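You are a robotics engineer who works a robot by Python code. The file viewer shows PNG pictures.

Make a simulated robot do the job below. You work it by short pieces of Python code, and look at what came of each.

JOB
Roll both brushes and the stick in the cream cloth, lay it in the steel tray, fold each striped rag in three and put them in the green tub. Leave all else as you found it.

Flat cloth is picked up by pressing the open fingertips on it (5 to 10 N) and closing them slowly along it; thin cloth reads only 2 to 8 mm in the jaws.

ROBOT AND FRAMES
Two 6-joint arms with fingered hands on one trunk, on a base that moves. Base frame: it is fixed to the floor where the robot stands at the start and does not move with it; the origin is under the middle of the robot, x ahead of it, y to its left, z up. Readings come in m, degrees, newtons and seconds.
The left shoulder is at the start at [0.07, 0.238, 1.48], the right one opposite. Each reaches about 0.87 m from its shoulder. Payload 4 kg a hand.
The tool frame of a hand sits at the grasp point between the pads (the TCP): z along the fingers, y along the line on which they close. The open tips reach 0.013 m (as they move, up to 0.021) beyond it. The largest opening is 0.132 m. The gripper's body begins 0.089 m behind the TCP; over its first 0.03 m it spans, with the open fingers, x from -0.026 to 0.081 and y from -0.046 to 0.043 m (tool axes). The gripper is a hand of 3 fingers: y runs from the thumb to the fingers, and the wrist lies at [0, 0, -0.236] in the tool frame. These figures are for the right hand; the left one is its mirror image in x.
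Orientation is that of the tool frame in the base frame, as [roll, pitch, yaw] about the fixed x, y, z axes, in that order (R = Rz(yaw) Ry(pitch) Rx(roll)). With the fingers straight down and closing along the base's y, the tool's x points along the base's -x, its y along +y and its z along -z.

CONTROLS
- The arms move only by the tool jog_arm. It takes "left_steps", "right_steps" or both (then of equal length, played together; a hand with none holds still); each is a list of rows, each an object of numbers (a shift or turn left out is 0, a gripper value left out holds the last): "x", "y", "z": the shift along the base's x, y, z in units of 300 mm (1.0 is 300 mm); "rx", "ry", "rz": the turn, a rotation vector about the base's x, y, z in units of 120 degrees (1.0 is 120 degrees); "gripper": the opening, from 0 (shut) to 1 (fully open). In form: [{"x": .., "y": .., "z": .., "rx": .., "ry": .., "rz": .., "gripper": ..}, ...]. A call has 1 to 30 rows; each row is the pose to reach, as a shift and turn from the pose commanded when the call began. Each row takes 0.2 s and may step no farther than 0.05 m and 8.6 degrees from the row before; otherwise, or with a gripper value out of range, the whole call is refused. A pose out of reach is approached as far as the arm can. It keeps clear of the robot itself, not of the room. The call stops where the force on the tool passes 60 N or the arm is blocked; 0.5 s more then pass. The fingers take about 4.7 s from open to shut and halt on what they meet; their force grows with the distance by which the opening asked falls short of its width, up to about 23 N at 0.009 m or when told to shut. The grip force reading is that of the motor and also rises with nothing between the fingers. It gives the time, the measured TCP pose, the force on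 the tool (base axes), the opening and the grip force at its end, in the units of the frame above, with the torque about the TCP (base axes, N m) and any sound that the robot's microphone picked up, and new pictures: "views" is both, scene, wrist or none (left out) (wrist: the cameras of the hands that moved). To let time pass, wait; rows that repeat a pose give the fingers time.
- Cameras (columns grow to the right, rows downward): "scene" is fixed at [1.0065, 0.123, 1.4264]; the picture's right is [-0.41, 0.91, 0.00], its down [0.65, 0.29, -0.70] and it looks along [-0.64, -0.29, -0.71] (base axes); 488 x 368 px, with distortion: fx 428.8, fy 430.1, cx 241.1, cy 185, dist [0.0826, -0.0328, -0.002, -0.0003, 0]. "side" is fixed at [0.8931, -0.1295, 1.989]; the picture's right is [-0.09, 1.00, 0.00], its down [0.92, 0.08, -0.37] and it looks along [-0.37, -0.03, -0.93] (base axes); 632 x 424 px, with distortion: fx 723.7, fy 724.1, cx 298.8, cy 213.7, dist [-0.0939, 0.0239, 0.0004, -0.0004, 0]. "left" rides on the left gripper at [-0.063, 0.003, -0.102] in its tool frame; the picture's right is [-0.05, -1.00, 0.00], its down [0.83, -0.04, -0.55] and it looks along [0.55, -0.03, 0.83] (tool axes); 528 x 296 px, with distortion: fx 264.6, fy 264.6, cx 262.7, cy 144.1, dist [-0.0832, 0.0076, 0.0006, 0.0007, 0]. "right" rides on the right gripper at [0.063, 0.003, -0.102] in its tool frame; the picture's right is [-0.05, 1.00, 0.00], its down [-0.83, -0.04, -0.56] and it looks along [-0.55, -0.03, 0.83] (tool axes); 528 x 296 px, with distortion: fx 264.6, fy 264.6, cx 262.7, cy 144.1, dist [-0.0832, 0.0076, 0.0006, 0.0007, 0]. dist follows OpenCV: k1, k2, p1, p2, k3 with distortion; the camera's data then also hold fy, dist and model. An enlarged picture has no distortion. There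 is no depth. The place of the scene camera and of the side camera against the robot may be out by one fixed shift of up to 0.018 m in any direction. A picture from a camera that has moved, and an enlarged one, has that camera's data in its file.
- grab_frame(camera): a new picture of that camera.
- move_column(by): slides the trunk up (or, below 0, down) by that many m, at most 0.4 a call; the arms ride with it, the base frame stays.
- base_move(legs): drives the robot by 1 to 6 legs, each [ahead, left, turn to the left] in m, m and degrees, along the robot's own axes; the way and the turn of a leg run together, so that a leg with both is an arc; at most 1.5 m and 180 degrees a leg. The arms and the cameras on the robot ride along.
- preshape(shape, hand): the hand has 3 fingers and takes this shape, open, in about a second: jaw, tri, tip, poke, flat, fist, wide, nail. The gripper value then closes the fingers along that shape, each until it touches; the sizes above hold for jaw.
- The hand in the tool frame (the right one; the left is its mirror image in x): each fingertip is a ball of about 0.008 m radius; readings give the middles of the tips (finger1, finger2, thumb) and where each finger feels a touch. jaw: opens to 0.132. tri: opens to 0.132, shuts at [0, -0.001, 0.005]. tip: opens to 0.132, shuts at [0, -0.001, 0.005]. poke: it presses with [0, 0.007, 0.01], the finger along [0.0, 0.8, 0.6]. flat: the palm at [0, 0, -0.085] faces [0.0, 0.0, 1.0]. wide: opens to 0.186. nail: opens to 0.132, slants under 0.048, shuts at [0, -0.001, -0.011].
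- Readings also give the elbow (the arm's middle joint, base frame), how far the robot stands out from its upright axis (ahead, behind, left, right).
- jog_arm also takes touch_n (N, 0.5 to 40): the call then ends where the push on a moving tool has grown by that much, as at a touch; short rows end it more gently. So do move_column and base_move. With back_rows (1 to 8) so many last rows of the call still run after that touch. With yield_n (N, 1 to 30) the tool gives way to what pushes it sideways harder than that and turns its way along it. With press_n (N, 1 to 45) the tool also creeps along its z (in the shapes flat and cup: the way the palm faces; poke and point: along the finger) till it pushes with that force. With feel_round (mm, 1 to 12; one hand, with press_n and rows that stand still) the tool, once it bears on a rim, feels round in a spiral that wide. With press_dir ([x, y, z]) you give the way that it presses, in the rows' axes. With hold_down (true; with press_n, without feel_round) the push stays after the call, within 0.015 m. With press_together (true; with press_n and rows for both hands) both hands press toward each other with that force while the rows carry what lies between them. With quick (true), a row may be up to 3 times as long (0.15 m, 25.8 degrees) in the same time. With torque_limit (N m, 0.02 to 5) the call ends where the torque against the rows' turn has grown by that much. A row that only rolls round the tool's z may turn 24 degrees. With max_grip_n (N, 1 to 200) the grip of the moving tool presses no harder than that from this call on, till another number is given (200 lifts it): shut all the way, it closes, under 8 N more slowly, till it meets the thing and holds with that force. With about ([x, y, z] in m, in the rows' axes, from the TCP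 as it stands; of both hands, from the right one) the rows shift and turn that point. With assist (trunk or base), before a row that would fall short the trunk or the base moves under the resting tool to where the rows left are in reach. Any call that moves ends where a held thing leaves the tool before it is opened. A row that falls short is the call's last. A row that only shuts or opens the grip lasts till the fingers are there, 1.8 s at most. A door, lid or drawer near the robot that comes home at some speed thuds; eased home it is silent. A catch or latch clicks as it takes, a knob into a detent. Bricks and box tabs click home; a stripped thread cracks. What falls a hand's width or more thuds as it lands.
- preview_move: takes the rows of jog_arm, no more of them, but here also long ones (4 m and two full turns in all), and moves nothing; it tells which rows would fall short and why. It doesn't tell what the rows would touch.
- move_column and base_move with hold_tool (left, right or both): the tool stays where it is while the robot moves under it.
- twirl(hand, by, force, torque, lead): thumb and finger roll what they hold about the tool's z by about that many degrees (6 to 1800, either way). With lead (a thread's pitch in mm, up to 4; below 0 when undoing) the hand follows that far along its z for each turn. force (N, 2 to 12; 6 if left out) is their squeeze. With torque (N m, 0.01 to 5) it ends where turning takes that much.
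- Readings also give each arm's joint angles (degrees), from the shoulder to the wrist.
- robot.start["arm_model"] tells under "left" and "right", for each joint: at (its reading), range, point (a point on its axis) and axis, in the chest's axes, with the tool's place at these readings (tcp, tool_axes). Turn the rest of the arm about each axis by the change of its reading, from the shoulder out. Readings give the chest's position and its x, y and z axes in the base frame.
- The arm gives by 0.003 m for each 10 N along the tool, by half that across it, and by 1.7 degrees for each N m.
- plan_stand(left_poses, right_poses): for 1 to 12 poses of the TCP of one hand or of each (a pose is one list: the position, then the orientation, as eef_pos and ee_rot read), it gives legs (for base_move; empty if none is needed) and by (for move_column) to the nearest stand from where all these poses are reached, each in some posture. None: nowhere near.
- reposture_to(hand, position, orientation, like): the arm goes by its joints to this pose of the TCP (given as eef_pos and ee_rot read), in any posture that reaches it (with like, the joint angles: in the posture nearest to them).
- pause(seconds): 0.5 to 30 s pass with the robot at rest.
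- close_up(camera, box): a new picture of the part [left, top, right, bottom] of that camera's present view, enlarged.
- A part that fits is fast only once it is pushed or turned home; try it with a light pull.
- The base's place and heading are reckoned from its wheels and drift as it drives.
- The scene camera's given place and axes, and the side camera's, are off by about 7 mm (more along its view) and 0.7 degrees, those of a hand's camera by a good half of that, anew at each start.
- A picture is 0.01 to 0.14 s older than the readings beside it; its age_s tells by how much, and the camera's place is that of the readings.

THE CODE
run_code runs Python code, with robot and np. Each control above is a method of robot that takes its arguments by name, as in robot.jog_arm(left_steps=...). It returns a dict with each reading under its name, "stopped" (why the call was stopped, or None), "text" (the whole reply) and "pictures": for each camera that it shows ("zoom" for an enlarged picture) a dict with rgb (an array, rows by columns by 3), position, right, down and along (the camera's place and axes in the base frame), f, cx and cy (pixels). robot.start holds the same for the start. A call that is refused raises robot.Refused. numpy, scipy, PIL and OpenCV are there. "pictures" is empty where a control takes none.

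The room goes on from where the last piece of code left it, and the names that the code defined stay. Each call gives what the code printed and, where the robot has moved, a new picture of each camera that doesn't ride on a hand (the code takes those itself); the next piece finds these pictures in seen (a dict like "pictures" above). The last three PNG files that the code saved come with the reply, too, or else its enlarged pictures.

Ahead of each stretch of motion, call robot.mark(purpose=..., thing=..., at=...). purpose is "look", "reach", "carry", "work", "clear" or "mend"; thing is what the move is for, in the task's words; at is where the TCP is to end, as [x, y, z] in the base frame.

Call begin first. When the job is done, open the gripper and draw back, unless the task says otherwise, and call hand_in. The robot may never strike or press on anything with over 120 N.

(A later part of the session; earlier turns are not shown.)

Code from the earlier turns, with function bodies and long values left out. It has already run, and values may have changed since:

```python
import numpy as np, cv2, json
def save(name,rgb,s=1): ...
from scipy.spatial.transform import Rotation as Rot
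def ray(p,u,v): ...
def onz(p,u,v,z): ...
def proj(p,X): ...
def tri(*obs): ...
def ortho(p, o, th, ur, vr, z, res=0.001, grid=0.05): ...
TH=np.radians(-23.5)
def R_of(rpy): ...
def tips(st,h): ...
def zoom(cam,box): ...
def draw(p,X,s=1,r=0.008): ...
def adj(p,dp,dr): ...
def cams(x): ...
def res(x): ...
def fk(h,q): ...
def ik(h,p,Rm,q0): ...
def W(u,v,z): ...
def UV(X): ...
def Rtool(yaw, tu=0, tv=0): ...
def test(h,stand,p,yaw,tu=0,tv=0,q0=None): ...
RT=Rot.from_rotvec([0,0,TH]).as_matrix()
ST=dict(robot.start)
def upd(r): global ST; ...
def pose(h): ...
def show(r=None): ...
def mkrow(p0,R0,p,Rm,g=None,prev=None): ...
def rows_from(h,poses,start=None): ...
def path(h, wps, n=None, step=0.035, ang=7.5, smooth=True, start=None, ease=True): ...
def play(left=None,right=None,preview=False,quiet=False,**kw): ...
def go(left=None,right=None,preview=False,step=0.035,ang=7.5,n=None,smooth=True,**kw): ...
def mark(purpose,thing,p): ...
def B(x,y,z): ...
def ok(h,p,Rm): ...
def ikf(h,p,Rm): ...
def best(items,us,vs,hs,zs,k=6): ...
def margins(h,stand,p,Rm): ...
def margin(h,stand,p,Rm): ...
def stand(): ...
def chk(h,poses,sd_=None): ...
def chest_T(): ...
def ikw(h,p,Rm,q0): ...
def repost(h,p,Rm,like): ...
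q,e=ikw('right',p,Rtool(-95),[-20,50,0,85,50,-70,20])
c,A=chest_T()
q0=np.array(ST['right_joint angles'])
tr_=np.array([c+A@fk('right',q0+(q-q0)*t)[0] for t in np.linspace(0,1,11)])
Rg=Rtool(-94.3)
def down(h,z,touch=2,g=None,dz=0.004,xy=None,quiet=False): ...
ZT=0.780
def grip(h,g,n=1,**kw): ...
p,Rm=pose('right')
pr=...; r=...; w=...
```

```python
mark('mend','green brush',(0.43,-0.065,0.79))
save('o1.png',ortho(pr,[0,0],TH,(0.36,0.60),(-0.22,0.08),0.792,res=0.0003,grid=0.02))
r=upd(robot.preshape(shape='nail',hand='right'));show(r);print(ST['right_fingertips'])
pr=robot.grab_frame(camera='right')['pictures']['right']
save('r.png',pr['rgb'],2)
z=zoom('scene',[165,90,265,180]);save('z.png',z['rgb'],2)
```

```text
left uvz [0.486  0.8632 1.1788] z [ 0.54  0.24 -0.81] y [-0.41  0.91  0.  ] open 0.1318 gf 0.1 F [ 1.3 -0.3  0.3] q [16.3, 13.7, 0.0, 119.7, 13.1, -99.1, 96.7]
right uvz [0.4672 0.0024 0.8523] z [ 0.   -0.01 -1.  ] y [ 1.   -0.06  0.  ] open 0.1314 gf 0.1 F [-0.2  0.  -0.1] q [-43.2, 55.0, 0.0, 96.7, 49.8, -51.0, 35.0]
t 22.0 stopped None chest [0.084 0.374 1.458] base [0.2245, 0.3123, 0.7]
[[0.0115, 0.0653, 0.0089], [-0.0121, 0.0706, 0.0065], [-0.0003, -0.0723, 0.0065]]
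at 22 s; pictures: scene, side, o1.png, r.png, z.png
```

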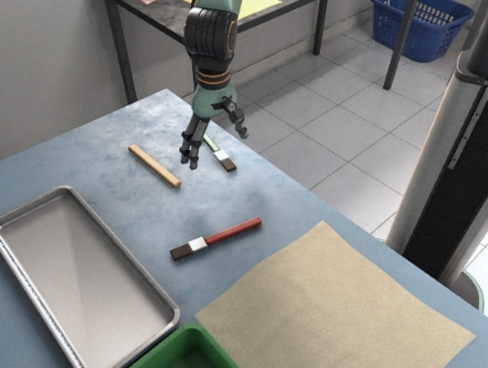

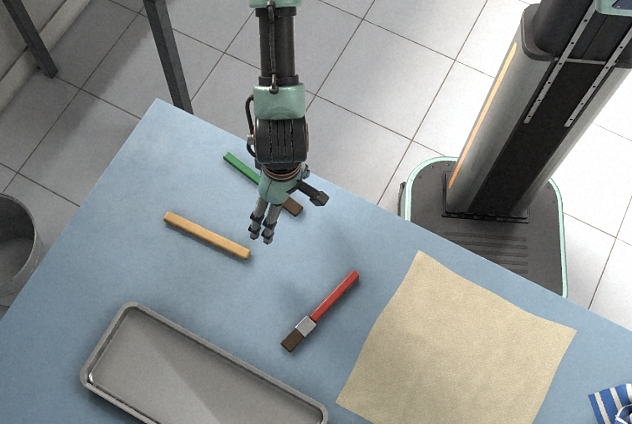

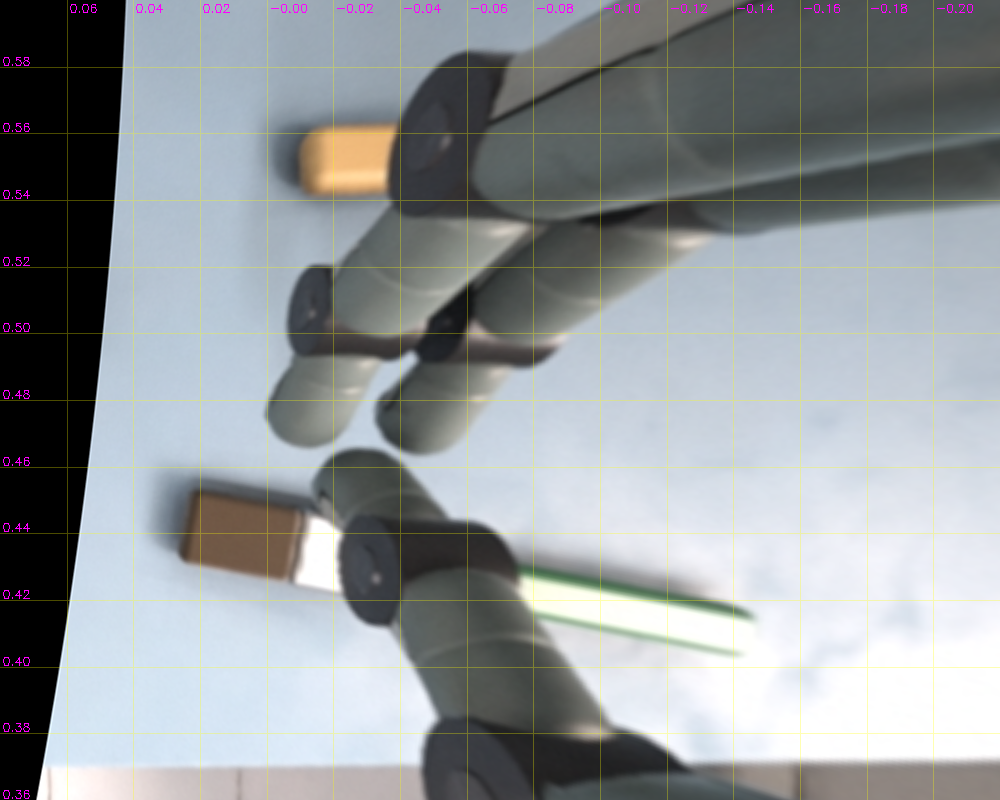

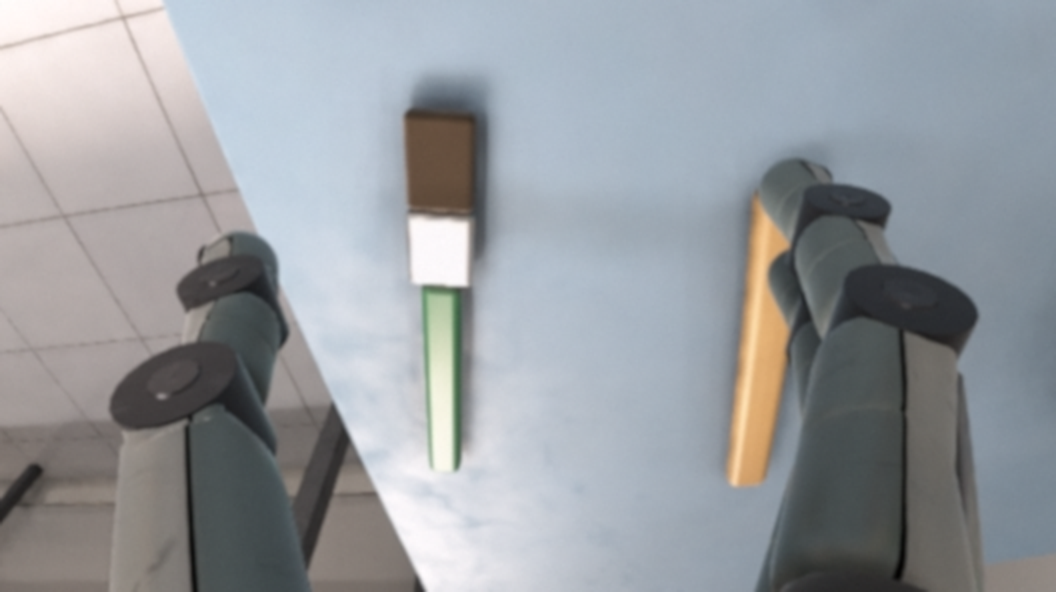

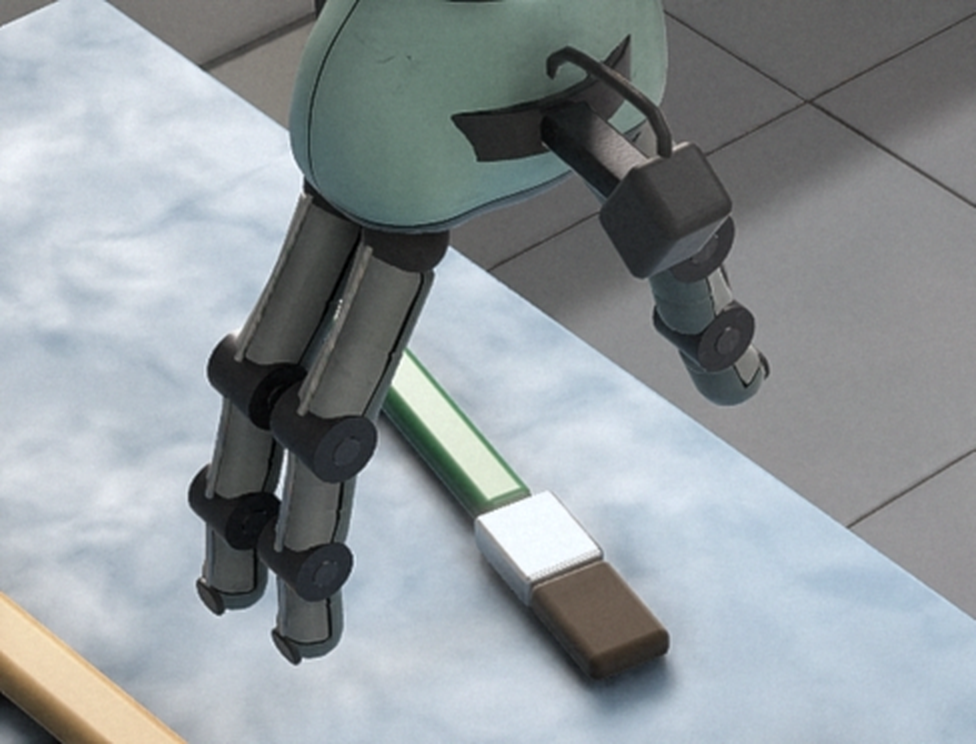

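```python
a=UV(onz(pr,221,144,0.791));b=UV(onz(pr,222.5,233,0.791));print(a,b)
d=(a-b)/np.linalg.norm(a-b);yaw=-90-np.degrees(np.arctan2(d[0],d[1]));g0=a-d*0.022;print(yaw,g0)
Rg=Rtool(yaw)
w=[((g0[0],g0[1],0.815),Rg,0.2)]
print(chk('right',path('right',w)))
ps=path('right',w,n=8)
r=play(right=ps+[ps[-1]]*8,views='wrist');pr=r['pictures']['right'];print(ST['right_fingertips'])
save('r.png',pr['rgb'],2)
z=zoom('scene',[175,100,255,180]);save('z.png',z['rgb'],2)
```

```text
[ 0.43066015 -0.04028165  0.791     ] [ 0.41065286 -0.14328477  0.791     ]
-100.9922307338575 [ 0.42646528 -0.06187802  0.791     ]
(0.04, 'ring', 0)
left uvz [0.4861 0.8632 1.1787] z [ 0.54  0.24 -0.81] y [-0.41  0.91  0.  ] open 0.1318 gf 0.0 F [ 1.3 -0.3  0.1] q [16.4, 13.7, 0.0, 119.6, 13.0, -99.0, 96.6]
right uvz [ 0.4272 -0.062   0.8148] z [-0. -0. -1.] y [ 0.98 -0.19  0.  ] open 0.0267 gf 0.0 F [ 0.2  0.4 -0.1] q [-46.7, 52.6, 0.0, 85.0, 57.1, -40.4, 28.9]
t 25.3 stopped None chest [0.083 0.374 1.458] base [0.2245, 0.3123, 0.7]
  | right joints allow a turn about the tool's z of: [140.0, -200.0]
[[0.0123, 0.021, -0.0114], [-0.0121, 0.0216, -0.0113], [0.0004, -0.0219, -0.012]]
at 25 s; pictures: scene, side, r.png, z.png
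```

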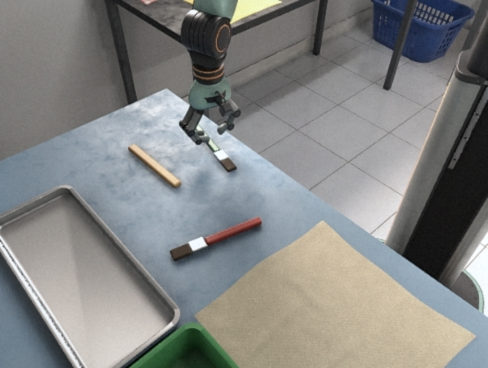

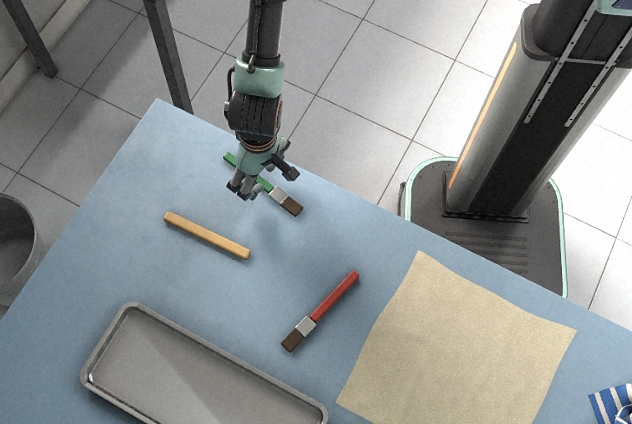

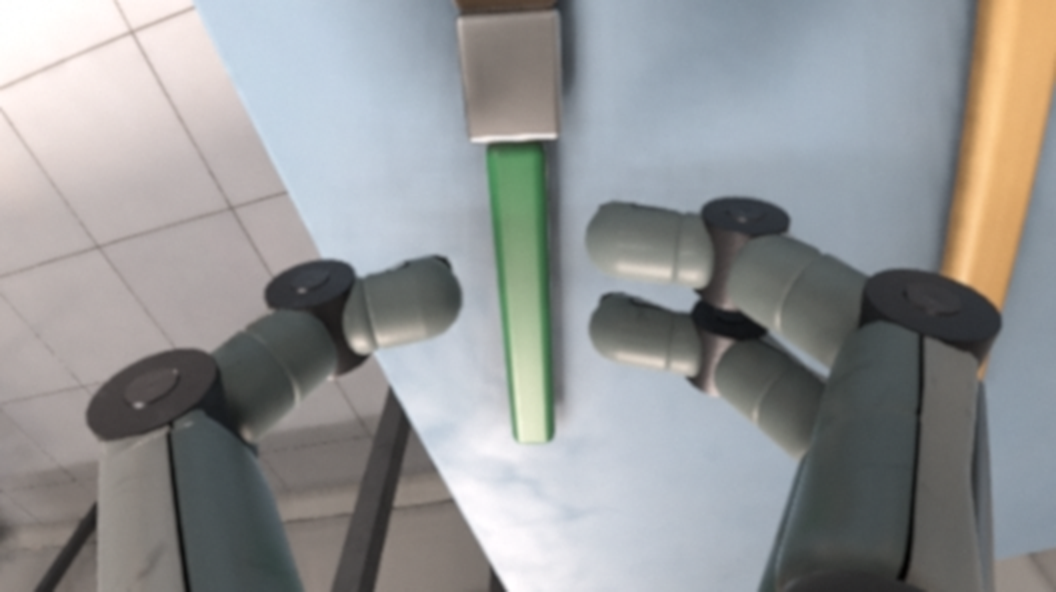

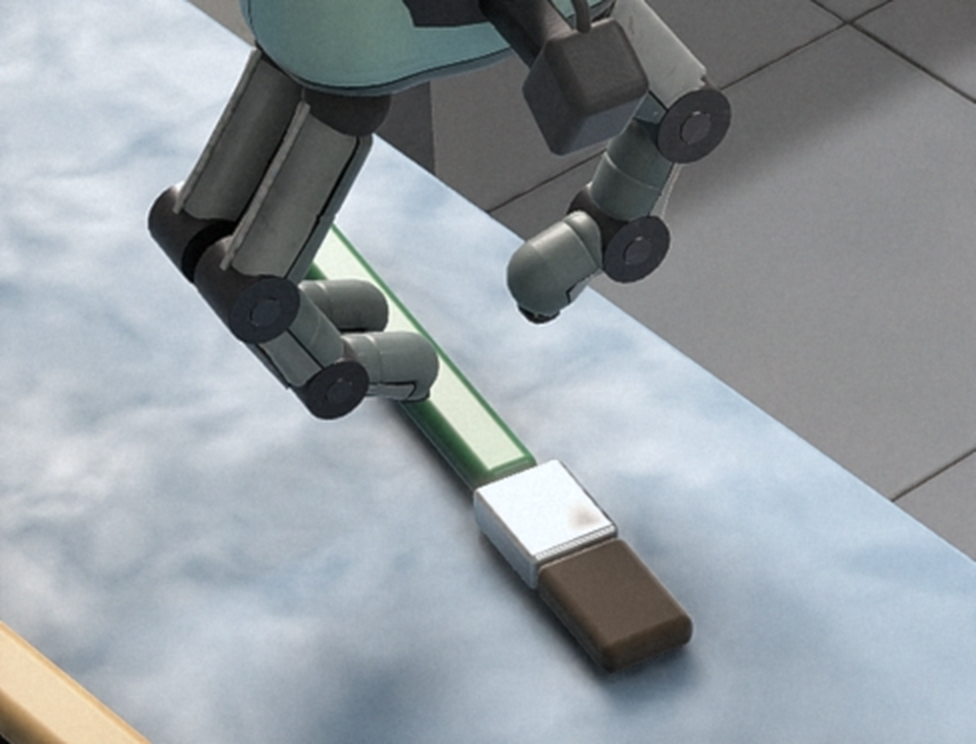

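```python
a=UV(onz(pr,258,72,0.791));b=UV(onz(pr,266.5,219,0.791));print(a,b)
d=(a-b)/np.linalg.norm(a-b);g0=a-d*0.022;print(g0)
go(right=[((g0[0],g0[1],0.790),Rg,None)],quiet=True)
r=down('right',0.772,3,dz=0.003)
p,Rm=pose('right')
r=play(right=[(p,Rm,0.0)]*6,max_grip_n=5,press_n=3)
print(ST['right_fingertips'])
p,Rm=pose('right')
r=play(right=[(p+[0,0,0.008*(i+1)],Rm,None) for i in range(4)],views='wrist');pr=r['pictures']['right']
save('r.png',pr['rgb'],2)
z=zoom('scene',[175,100,255,180]);save('z.png',z['rgb'],2)
```

```text
[ 0.4292941  -0.04102049  0.791     ] [ 0.40866036 -0.14520893  0.791     ]
[ 0.42502017 -0.06260135  0.791     ]
left uvz [0.4861 0.8632 1.1786] z [ 0.54  0.24 -0.81] y [-0.41  0.91  0.  ] open 0.1318 gf 0.0 F [ 1.5 -0.1  0.2] q [16.4, 13.7, 0.0, 119.6, 13.0, -99.0, 96.6]
right uvz [ 0.4243 -0.0626  0.777 ] z [-0.  0. -1.] y [ 0.98 -0.19 -0.  ] open 0.0267 gf 0.1 F [0.  0.2 0.6] q [-38.7, 44.5, 0.0, 75.5, 54.9, -41.9, 19.8]
t 28.1 stopped stopped in row 7 (right hand): the force on the tool changed by as much as was asked; the commanded pose now lies on the row's line, as far along as the tool got chest [0.083 0.374 1.458] base [0.2245, 0.3123, 0.7]
  | right_touch: [-, -, [0.0007, -0.0222, -0.0025]]
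  | right joints allow a turn about the tool's z of: [150.0, -190.0]
  | stopped in row 7 (right hand): the force on the tool changed by as much as was asked; the commanded pose now lies on the row's line, as far along as the tool got
left uvz [0.4859 0.8636 1.1786] z [ 0.54  0.24 -0.81] y [-0.41  0.91  0.  ] open 0.1318 gf 0.1 F [ 1.2 -0.   0.2] q [16.4, 13.7, 0.0, 119.6, 13.0, -99.0, 96.6]
right uvz [ 0.4247 -0.0622  0.7765] z [ 0. -0. -1.] y [ 0.98 -0.19  0.  ] open 0.0133 gf 5.4 F [0.3 0.1 2.9] q [-38.5, 44.3, 0.0, 75.3, 54.8, -41.8, 19.7]
t 30.8 stopped None chest [0.083 0.374 1.458] base [0.2245, 0.3123, 0.7]
  | right_touch: [[0.0121, 0.0093, -0.0084], [-0.0119, 0.009, -0.0092], [0.0001, -0.0101, -0.0108]]
  | right joints allow a turn about the tool's z of: [150.0, -190.0]
[[0.0122, 0.013, -0.0109], [-0.0121, 0.0126, -0.0104], [-0.0003, -0.0163, -0.0125]]
left uvz [0.4862 0.8632 1.1788] z [ 0.54  0.24 -0.81] y [-0.41  0.91  0.  ] open 0.1318 gf 0.1 F [1.2 0.1 0.3] q [16.4, 13.7, 0.0, 119.6, 13.0, -99.0, 96.6]
right uvz [ 0.4251 -0.0627  0.8073] z [-0. -0. -1.] y [ 0.98 -0.19  0.  ] open 0.013 gf 4.5 F [-0.5 -0.  -0.2] q [-45.3, 50.9, 0.0, 83.3, 56.6, -40.7, 27.2]
t 32.0 stopped None chest [0.083 0.374 1.458] base [0.2245, 0.3123, 0.7]
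  | right_touch: [[0.0119, 0.0076, -0.0105], [-0.0126, 0.0066, -0.0106], [0.0005, -0.0094, -0.012]]
  | right joints allow a turn about the tool's z of: [140.0, -200.0]
at 32 s; pictures: scene, side, r.png, z.png
```

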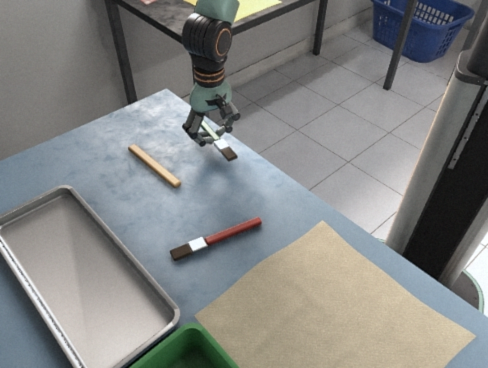

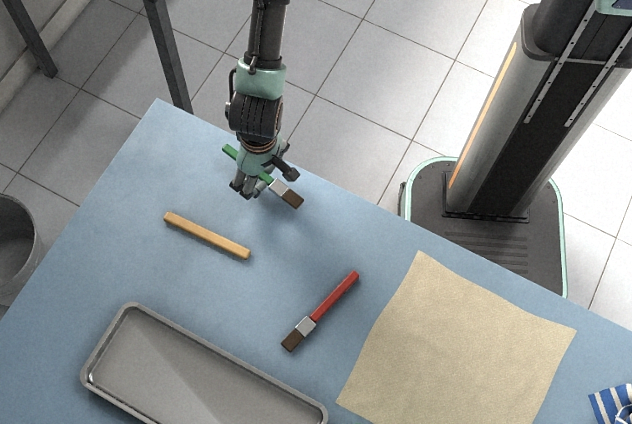

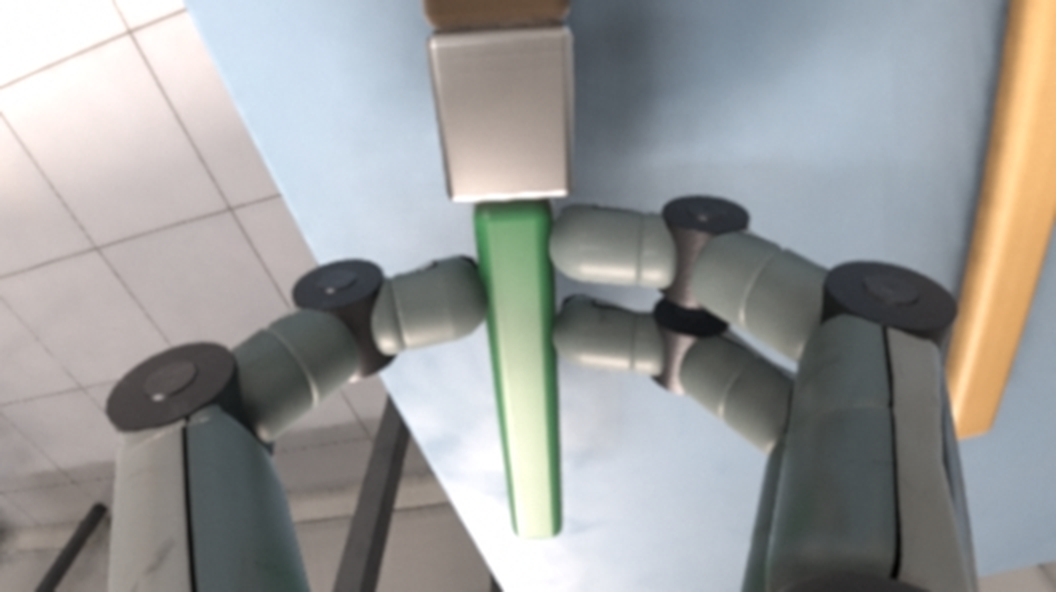

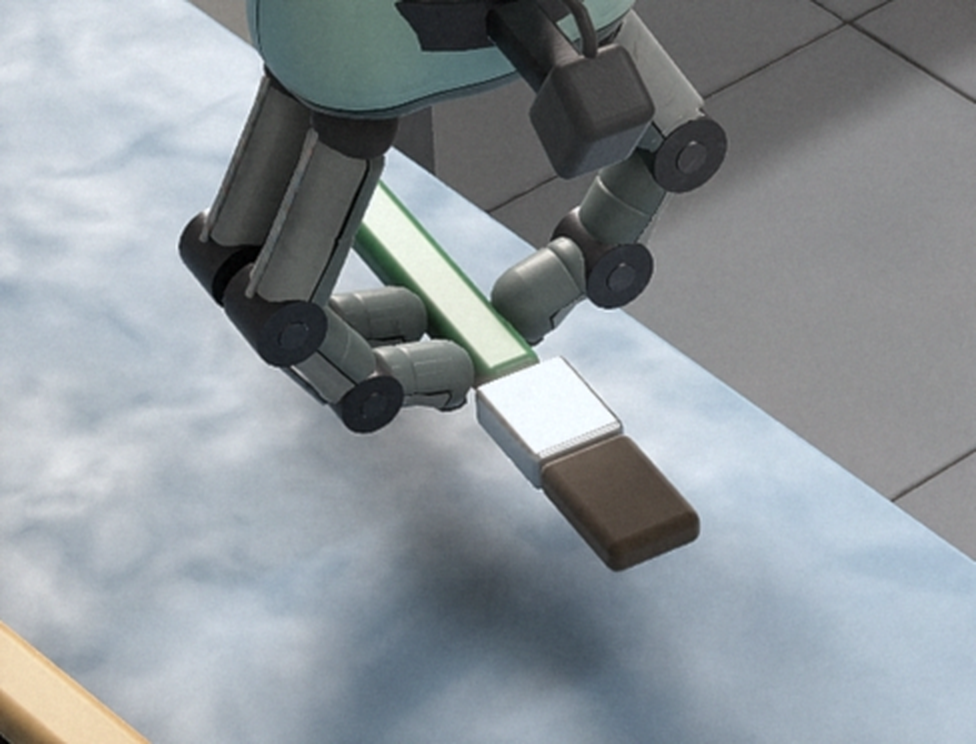

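```python
mark('carry','green brush',(0.514,0.38,0.781))
w=[((0.45,0.02,0.825),Rtool(-98),None),((0.51,0.30,0.825),Rtool(-90),None),((0.514,0.378,0.812),Rtool(-90),None)]
print(chk('right',path('right',w,step=0.028)))
r=go(right=w,step=0.028,views='wrist');pr=r['pictures']['right']
save('r.png',pr['rgb'],2)
save('o1.png',ortho(pr,[0,0],TH,(0.34,0.75),(0.1,0.56),ZT+0.002,res=0.0005,grid=0.02))
```

```text
(0.061, 'ring', 2)
left uvz [0.4855 0.8645 1.1784] z [ 0.54  0.24 -0.81] y [-0.4   0.91  0.  ] open 0.1318 gf 0.0 F [ 1.1 -0.1  0.1] q [16.2, 13.8, 0.0, 119.9, 13.1, -99.1, 96.7]
right uvz [0.5141 0.3768 0.8114] z [ 0. -0. -1.] y [ 1.   -0.01  0.  ] open 0.013 gf 5.0 F [ 0.1  0.3 -0.3] q [-1.5, -9.1, 0.0, 79.9, -9.5, -78.4, 26.0]
t 36.7 stopped None chest [0.084 0.376 1.458] base [0.2245, 0.3123, 0.7]
  | right_touch: [[0.0119, 0.0065, -0.0103], [-0.0125, 0.0074, -0.0107], [0.0, -0.0087, -0.0119]]
  | right joints allow a turn about the tool's z of: [140.0, -190.0]
at 37 s; pictures: scene, side, r.png, o1.png
```

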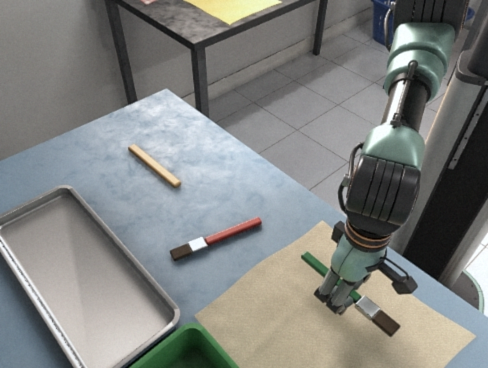

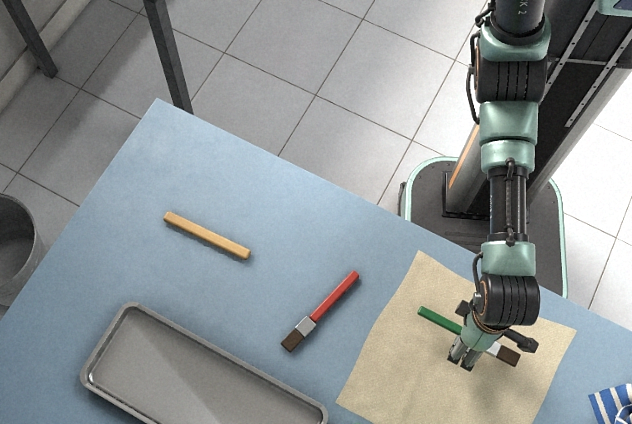

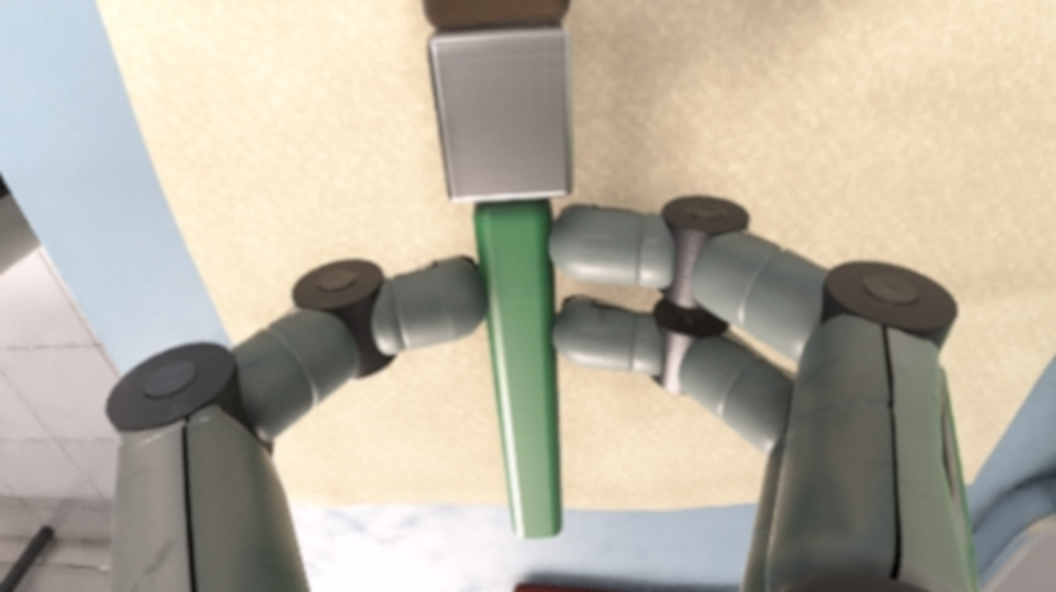

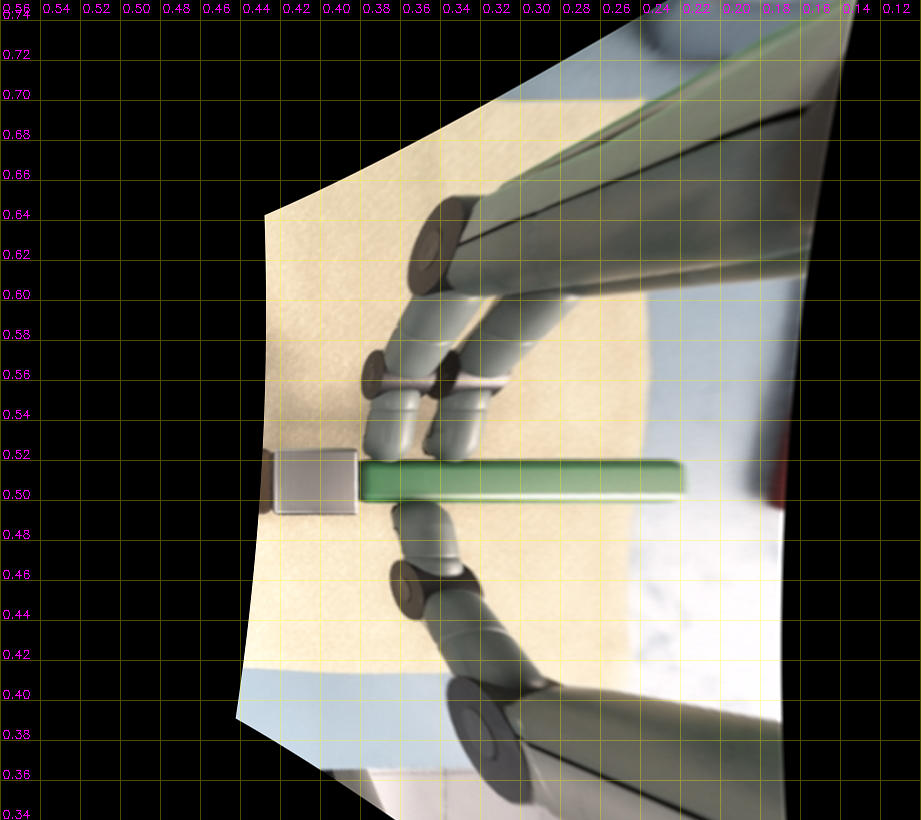

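```python
go(right=[((0.512,0.385,0.790),Rtool(-90),None)],quiet=True)
r=down('right',0.776,1.5,dz=0.003)
p,Rm=pose('right')
mark('clear','green brush',p+[0,0,0.04])
play(right=[(p+[0,0,0.001],Rm,0.2)],quiet=True)
mark('reach','red brush',(0.58,0.14,0.777))
w=[(p+[0,0,0.04],Rm,None),((0.55,0.25,0.86),Rtool(-55),None),((0.578,0.14,0.84),Rtool(-14),None)]
print(chk('right',path('right',w)))
r=go(right=w,views='wrist');pr=r['pictures']['right']
save('r.png',pr['rgb'],2)
save('o1.png',ortho(pr,[0,0],TH,(0.46,0.72),(0.0,0.3),0.791,res=0.0003,grid=0.02))
```

```text
left uvz [0.4856 0.8646 1.1782] z [ 0.54  0.24 -0.81] y [-0.4   0.91  0.  ] open 0.1318 gf 0.0 F [ 1.2 -0.1  0.2] q [16.2, 13.8, 0.0, 119.9, 13.1, -99.1, 96.7]
right uvz [0.5121 0.3851 0.7781] z [-0.  0. -1.] y [ 1.  0. -0.] open 0.0115 gf 4.9 F [-0.1 -0.1  0.7] q [1.0, -9.0, 0.0, 70.5, -9.2, -71.6, 26.9]
t 39.3 stopped stopped in row 5 (right hand): the force on the tool changed by as much as was asked; the commanded pose now lies on the row's line, as far along as the tool got chest [0.084 0.376 1.458] base [0.2245, 0.3123, 0.7]
  | right_touch: [[0.0126, 0.0068, -0.0112], [-0.0116, 0.0072, -0.0105], [-0.0003, -0.0088, -0.0111]]
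  | right joints allow a turn about the tool's z of: [140.0, -200.0]
  | stopped in row 5 (right hand): the force on the tool changed by as much as was asked; the commanded pose now lies on the row's line, as far along as the tool got
(0.09, 'far', 0)
left uvz [0.4858 0.8636 1.1787] z [ 0.54  0.24 -0.81] y [-0.41  0.91  0.  ] open 0.1318 gf 0.1 F [ 1.2 -0.   0.1] q [16.2, 13.8, 0.0, 119.9, 13.1, -99.1, 96.7]
right uvz [0.5776 0.1414 0.8392] z [-0.  0. -1.] y [0.24 0.97 0.  ] open 0.0251 gf 0.0 F [-0.   0.3  0. ] q [-8.8, 28.0, 0.0, 85.1, 28.4, -76.9, -54.2]
t 43.7 stopped None chest [0.084 0.375 1.458] base [0.2245, 0.3123, 0.7]
  | right joints allow a turn about the tool's z of: [220.0, -110.0]
at 44 s; pictures: scene, side, r.png, o1.png
```

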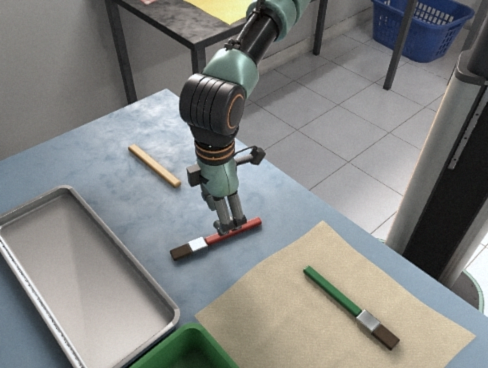

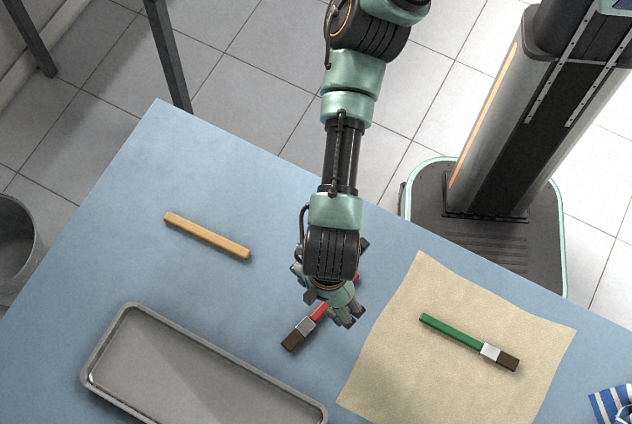

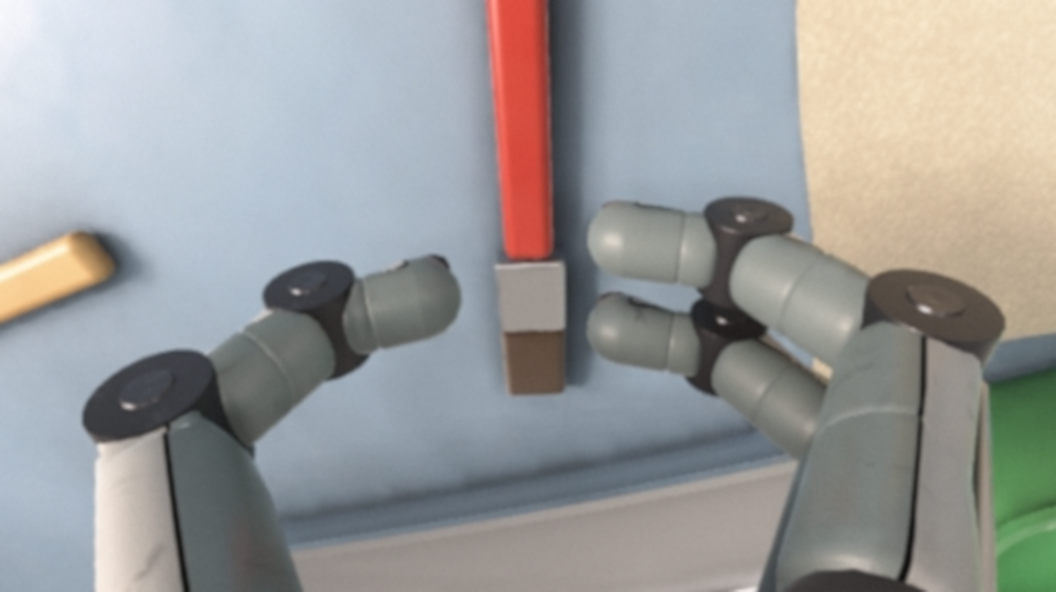

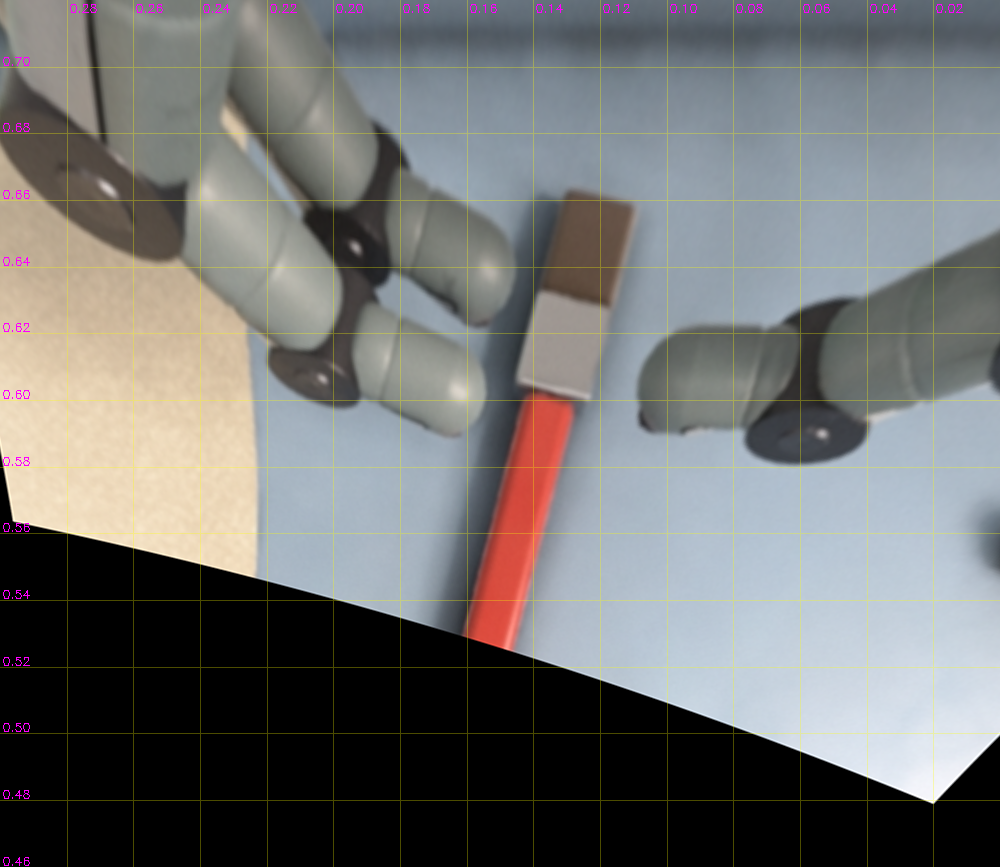

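```python
def nailpick(g0,Rg,op=0.2):
    go(right=[((g0[0],g0[1],0.81),Rg,op),((g0[0],g0[1],0.783),Rg,None)],quiet=True)
    down('right',0.772,3,dz=0.003,quiet=True)
    p,Rm=pose('right');print('touch z',p[2])
    play(right=[(p,Rm,0.0)]*6,max_grip_n=5,press_n=3,quiet=True)
    p,Rm=pose('right')
    return play(right=[(p+[0,0,0.008*(i+1)],Rm,None) for i in range(4)])
r=nailpick((0.579,0.142),Rtool(-14))
if 0.009<ST['right_opening']<0.018 and not r['stopped']:
    mark('carry','red brush',(0.5325,0.386,0.792))
    w=[((0.56,0.22,0.825),Rtool(-50),None),((0.536,0.34,0.825),Rtool(-88),None),((0.5325,0.386,0.806),Rtool(-90),None)]
    print(chk('right',path('right',w,step=0.028)))
    r=go(right=w,step=0.028,ang=6,views='wrist');pr=r['pictures']['right']
    save('r.png',pr['rgb'],2)
    z=zoom('side',[400,290,560,400]);save('z.png',z['rgb'],2)
```

```text
touch z 0.7772
left uvz [0.4859 0.8637 1.1787] z [ 0.54  0.24 -0.81] y [-0.41  0.91  0.  ] open 0.1318 gf 0.1 F [1.3 0.  0.2] q [16.2, 13.8, 0.0, 119.9, 13.1, -99.1, 96.7]
right uvz [0.5794 0.1415 0.8069] z [-0. -0. -1.] y [ 0.24  0.97 -0.  ] open 0.0127 gf 5.5 F [-0.2  0.  -0.2] q [-6.1, 25.0, 0.0, 77.1, 26.1, -72.3, -57.6]
t 50.2 stopped None chest [0.084 0.375 1.458] base [0.2245, 0.3123, 0.7]
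  | right_touch: [[0.0111, 0.007, -0.0116], [-0.0131, 0.0068, -0.0055], [0.0018, -0.0089, -0.0082]]
  | right joints allow a turn about the tool's z of: [230.0, -110.0]
(0.085, 'far', 12)
left uvz [0.4854 0.8642 1.1786] z [ 0.54  0.24 -0.81] y [-0.4   0.91  0.  ] open 0.1318 gf 0.0 F [ 1.2 -0.   0.1] q [16.2, 13.8, 0.0, 120.0, 13.1, -99.1, 96.8]
right uvz [0.5322 0.3867 0.8058] z [ 0.   -0.01 -1.  ] y [1.   0.01 0.  ] open 0.0121 gf 5.2 F [-0.   0.1 -0.4] q [2.8, -8.8, 0.0, 74.1, -9.3, -77.0, 26.2]
t 54.0 stopped None chest [0.084 0.376 1.458] base [0.2245, 0.3123, 0.7]
  | right_touch: [[0.0113, 0.0067, -0.0112], [-0.0137, 0.0069, -0.0056], [0.0025, -0.0091, -0.0087]]
  | right joints allow a turn about the tool's z of: [140.0, -190.0]
at 54 s; pictures: scene, side, r.png, z.png
```

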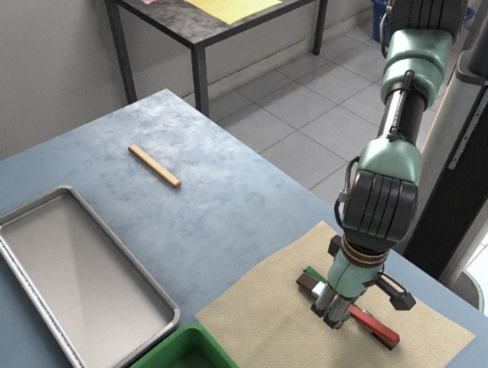

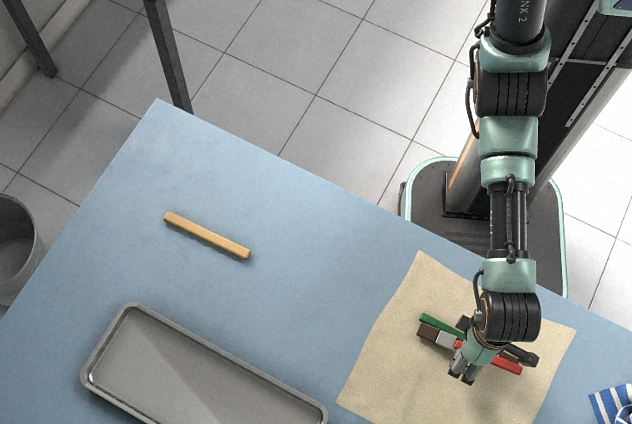

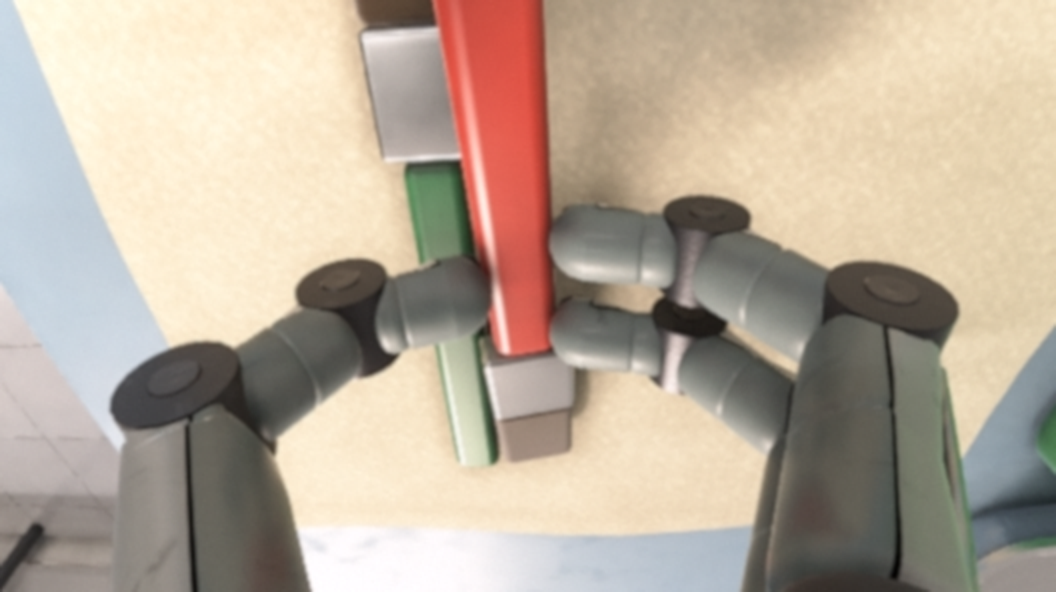

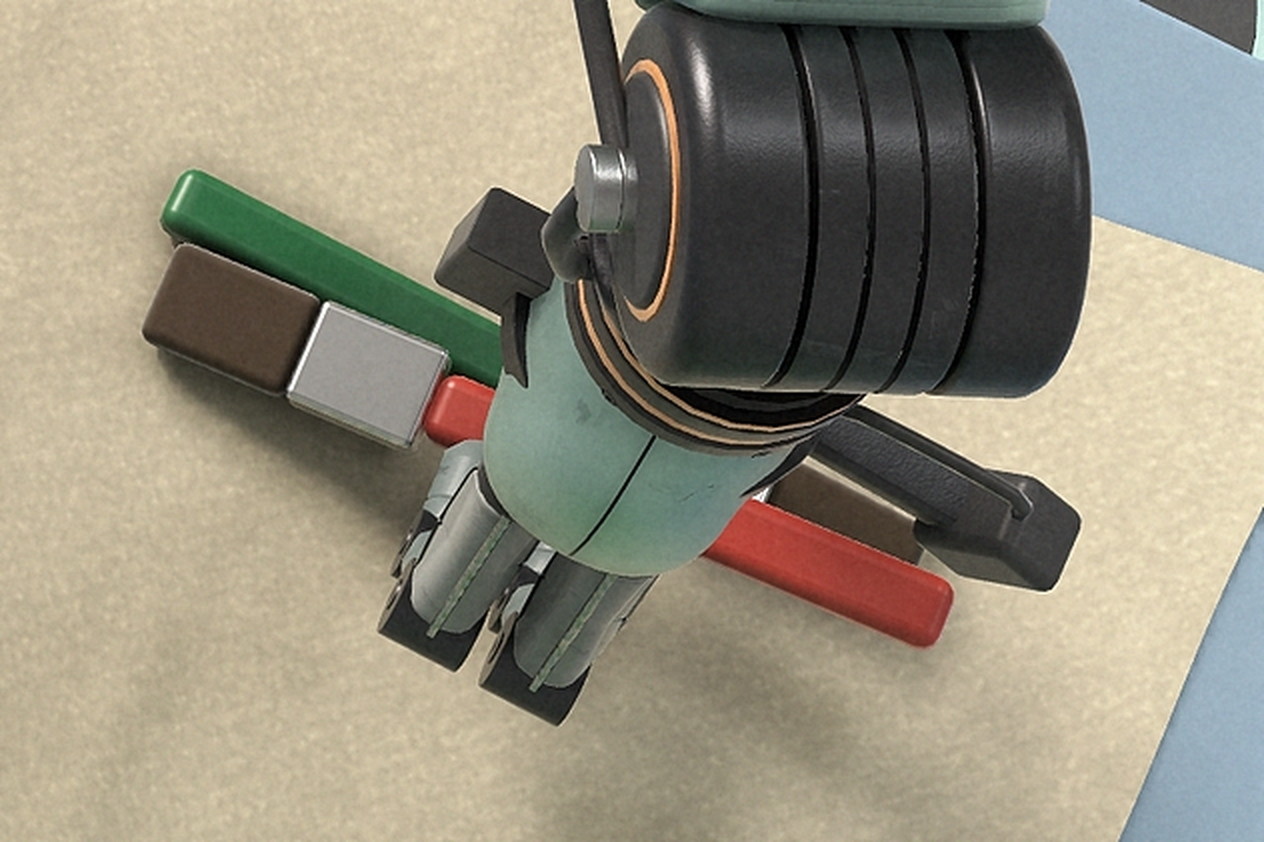

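```python
r=down('right',0.7915,1.0,dz=0.003,xy=(0.5328,0.386))
p,Rm=pose('right')
mark('clear','red brush',p+[0,0,0.04])
play(right=[(p+[0,0,0.0005],Rm,0.2)],quiet=True)
mark('reach','stick',(0.556,-0.098,0.777))
w=[(p+[0,0,0.035],Rm,0.235),((0.54,0.25,0.845),Rtool(-90),None),((0.556,-0.095,0.83),Rtool(-88),None)]
print(chk('right',path('right',w)))
r=go(right=w,views='wrist');pr=r['pictures']['right']
save('o1.png',ortho(pr,[0,0],TH,(0.50,0.62),(-0.22,0.02),0.792,res=0.0003,grid=0.02))
z=zoom('side',[400,290,560,400]);save('z.png',z['rgb'],2)
```

```text
left uvz [0.4856 0.8644 1.1784] z [ 0.54  0.24 -0.81] y [-0.4   0.91  0.  ] open 0.1318 gf 0.1 F [1.2 0.1 0.1] q [16.2, 13.8, 0.0, 120.0, 13.1, -99.1, 96.8]
right uvz [0.5335 0.386  0.7921] z [ 0.   -0.01 -1.  ] y [1.   0.01 0.  ] open 0.0109 gf 5.2 F [-0.1 -0.   0.3] q [3.8, -8.2, 0.0, 70.3, -8.8, -74.3, 26.6]
t 55.5 stopped None chest [0.084 0.376 1.458] base [0.2245, 0.3123, 0.7]
  | right_touch: [[0.0106, 0.0067, -0.0047], [-0.0142, 0.0075, -0.0038], [0.0022, -0.0095, -0.0041]]
  | right joints allow a turn about the tool's z of: [140.0, -200.0]
(0.053, 'far', 15)
left uvz [0.4861 0.863  1.1788] z [ 0.54  0.24 -0.81] y [-0.41  0.91  0.  ] open 0.1318 gf 0.1 F [1.1 0.  0.2] q [16.3, 13.8, 0.0, 119.8, 13.1, -99.1, 96.7]
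right uvz [ 0.5557 -0.0953  0.8294] z [ 0. -0. -1.] y [ 1.    0.03 -0.  ] open 0.0295 gf 0.0 F [-0.1  0.4 -0.2] q [-20.7, 51.4, 0.0, 63.1, 63.7, -54.6, -3.4]
t 60.9 stopped None chest [0.084 0.374 1.458] base [0.2245, 0.3123, 0.7]
  | right joints allow a turn about the tool's z of: [170.0, -160.0]
at 61 s; pictures: scene, side, o1.png, z.png
```

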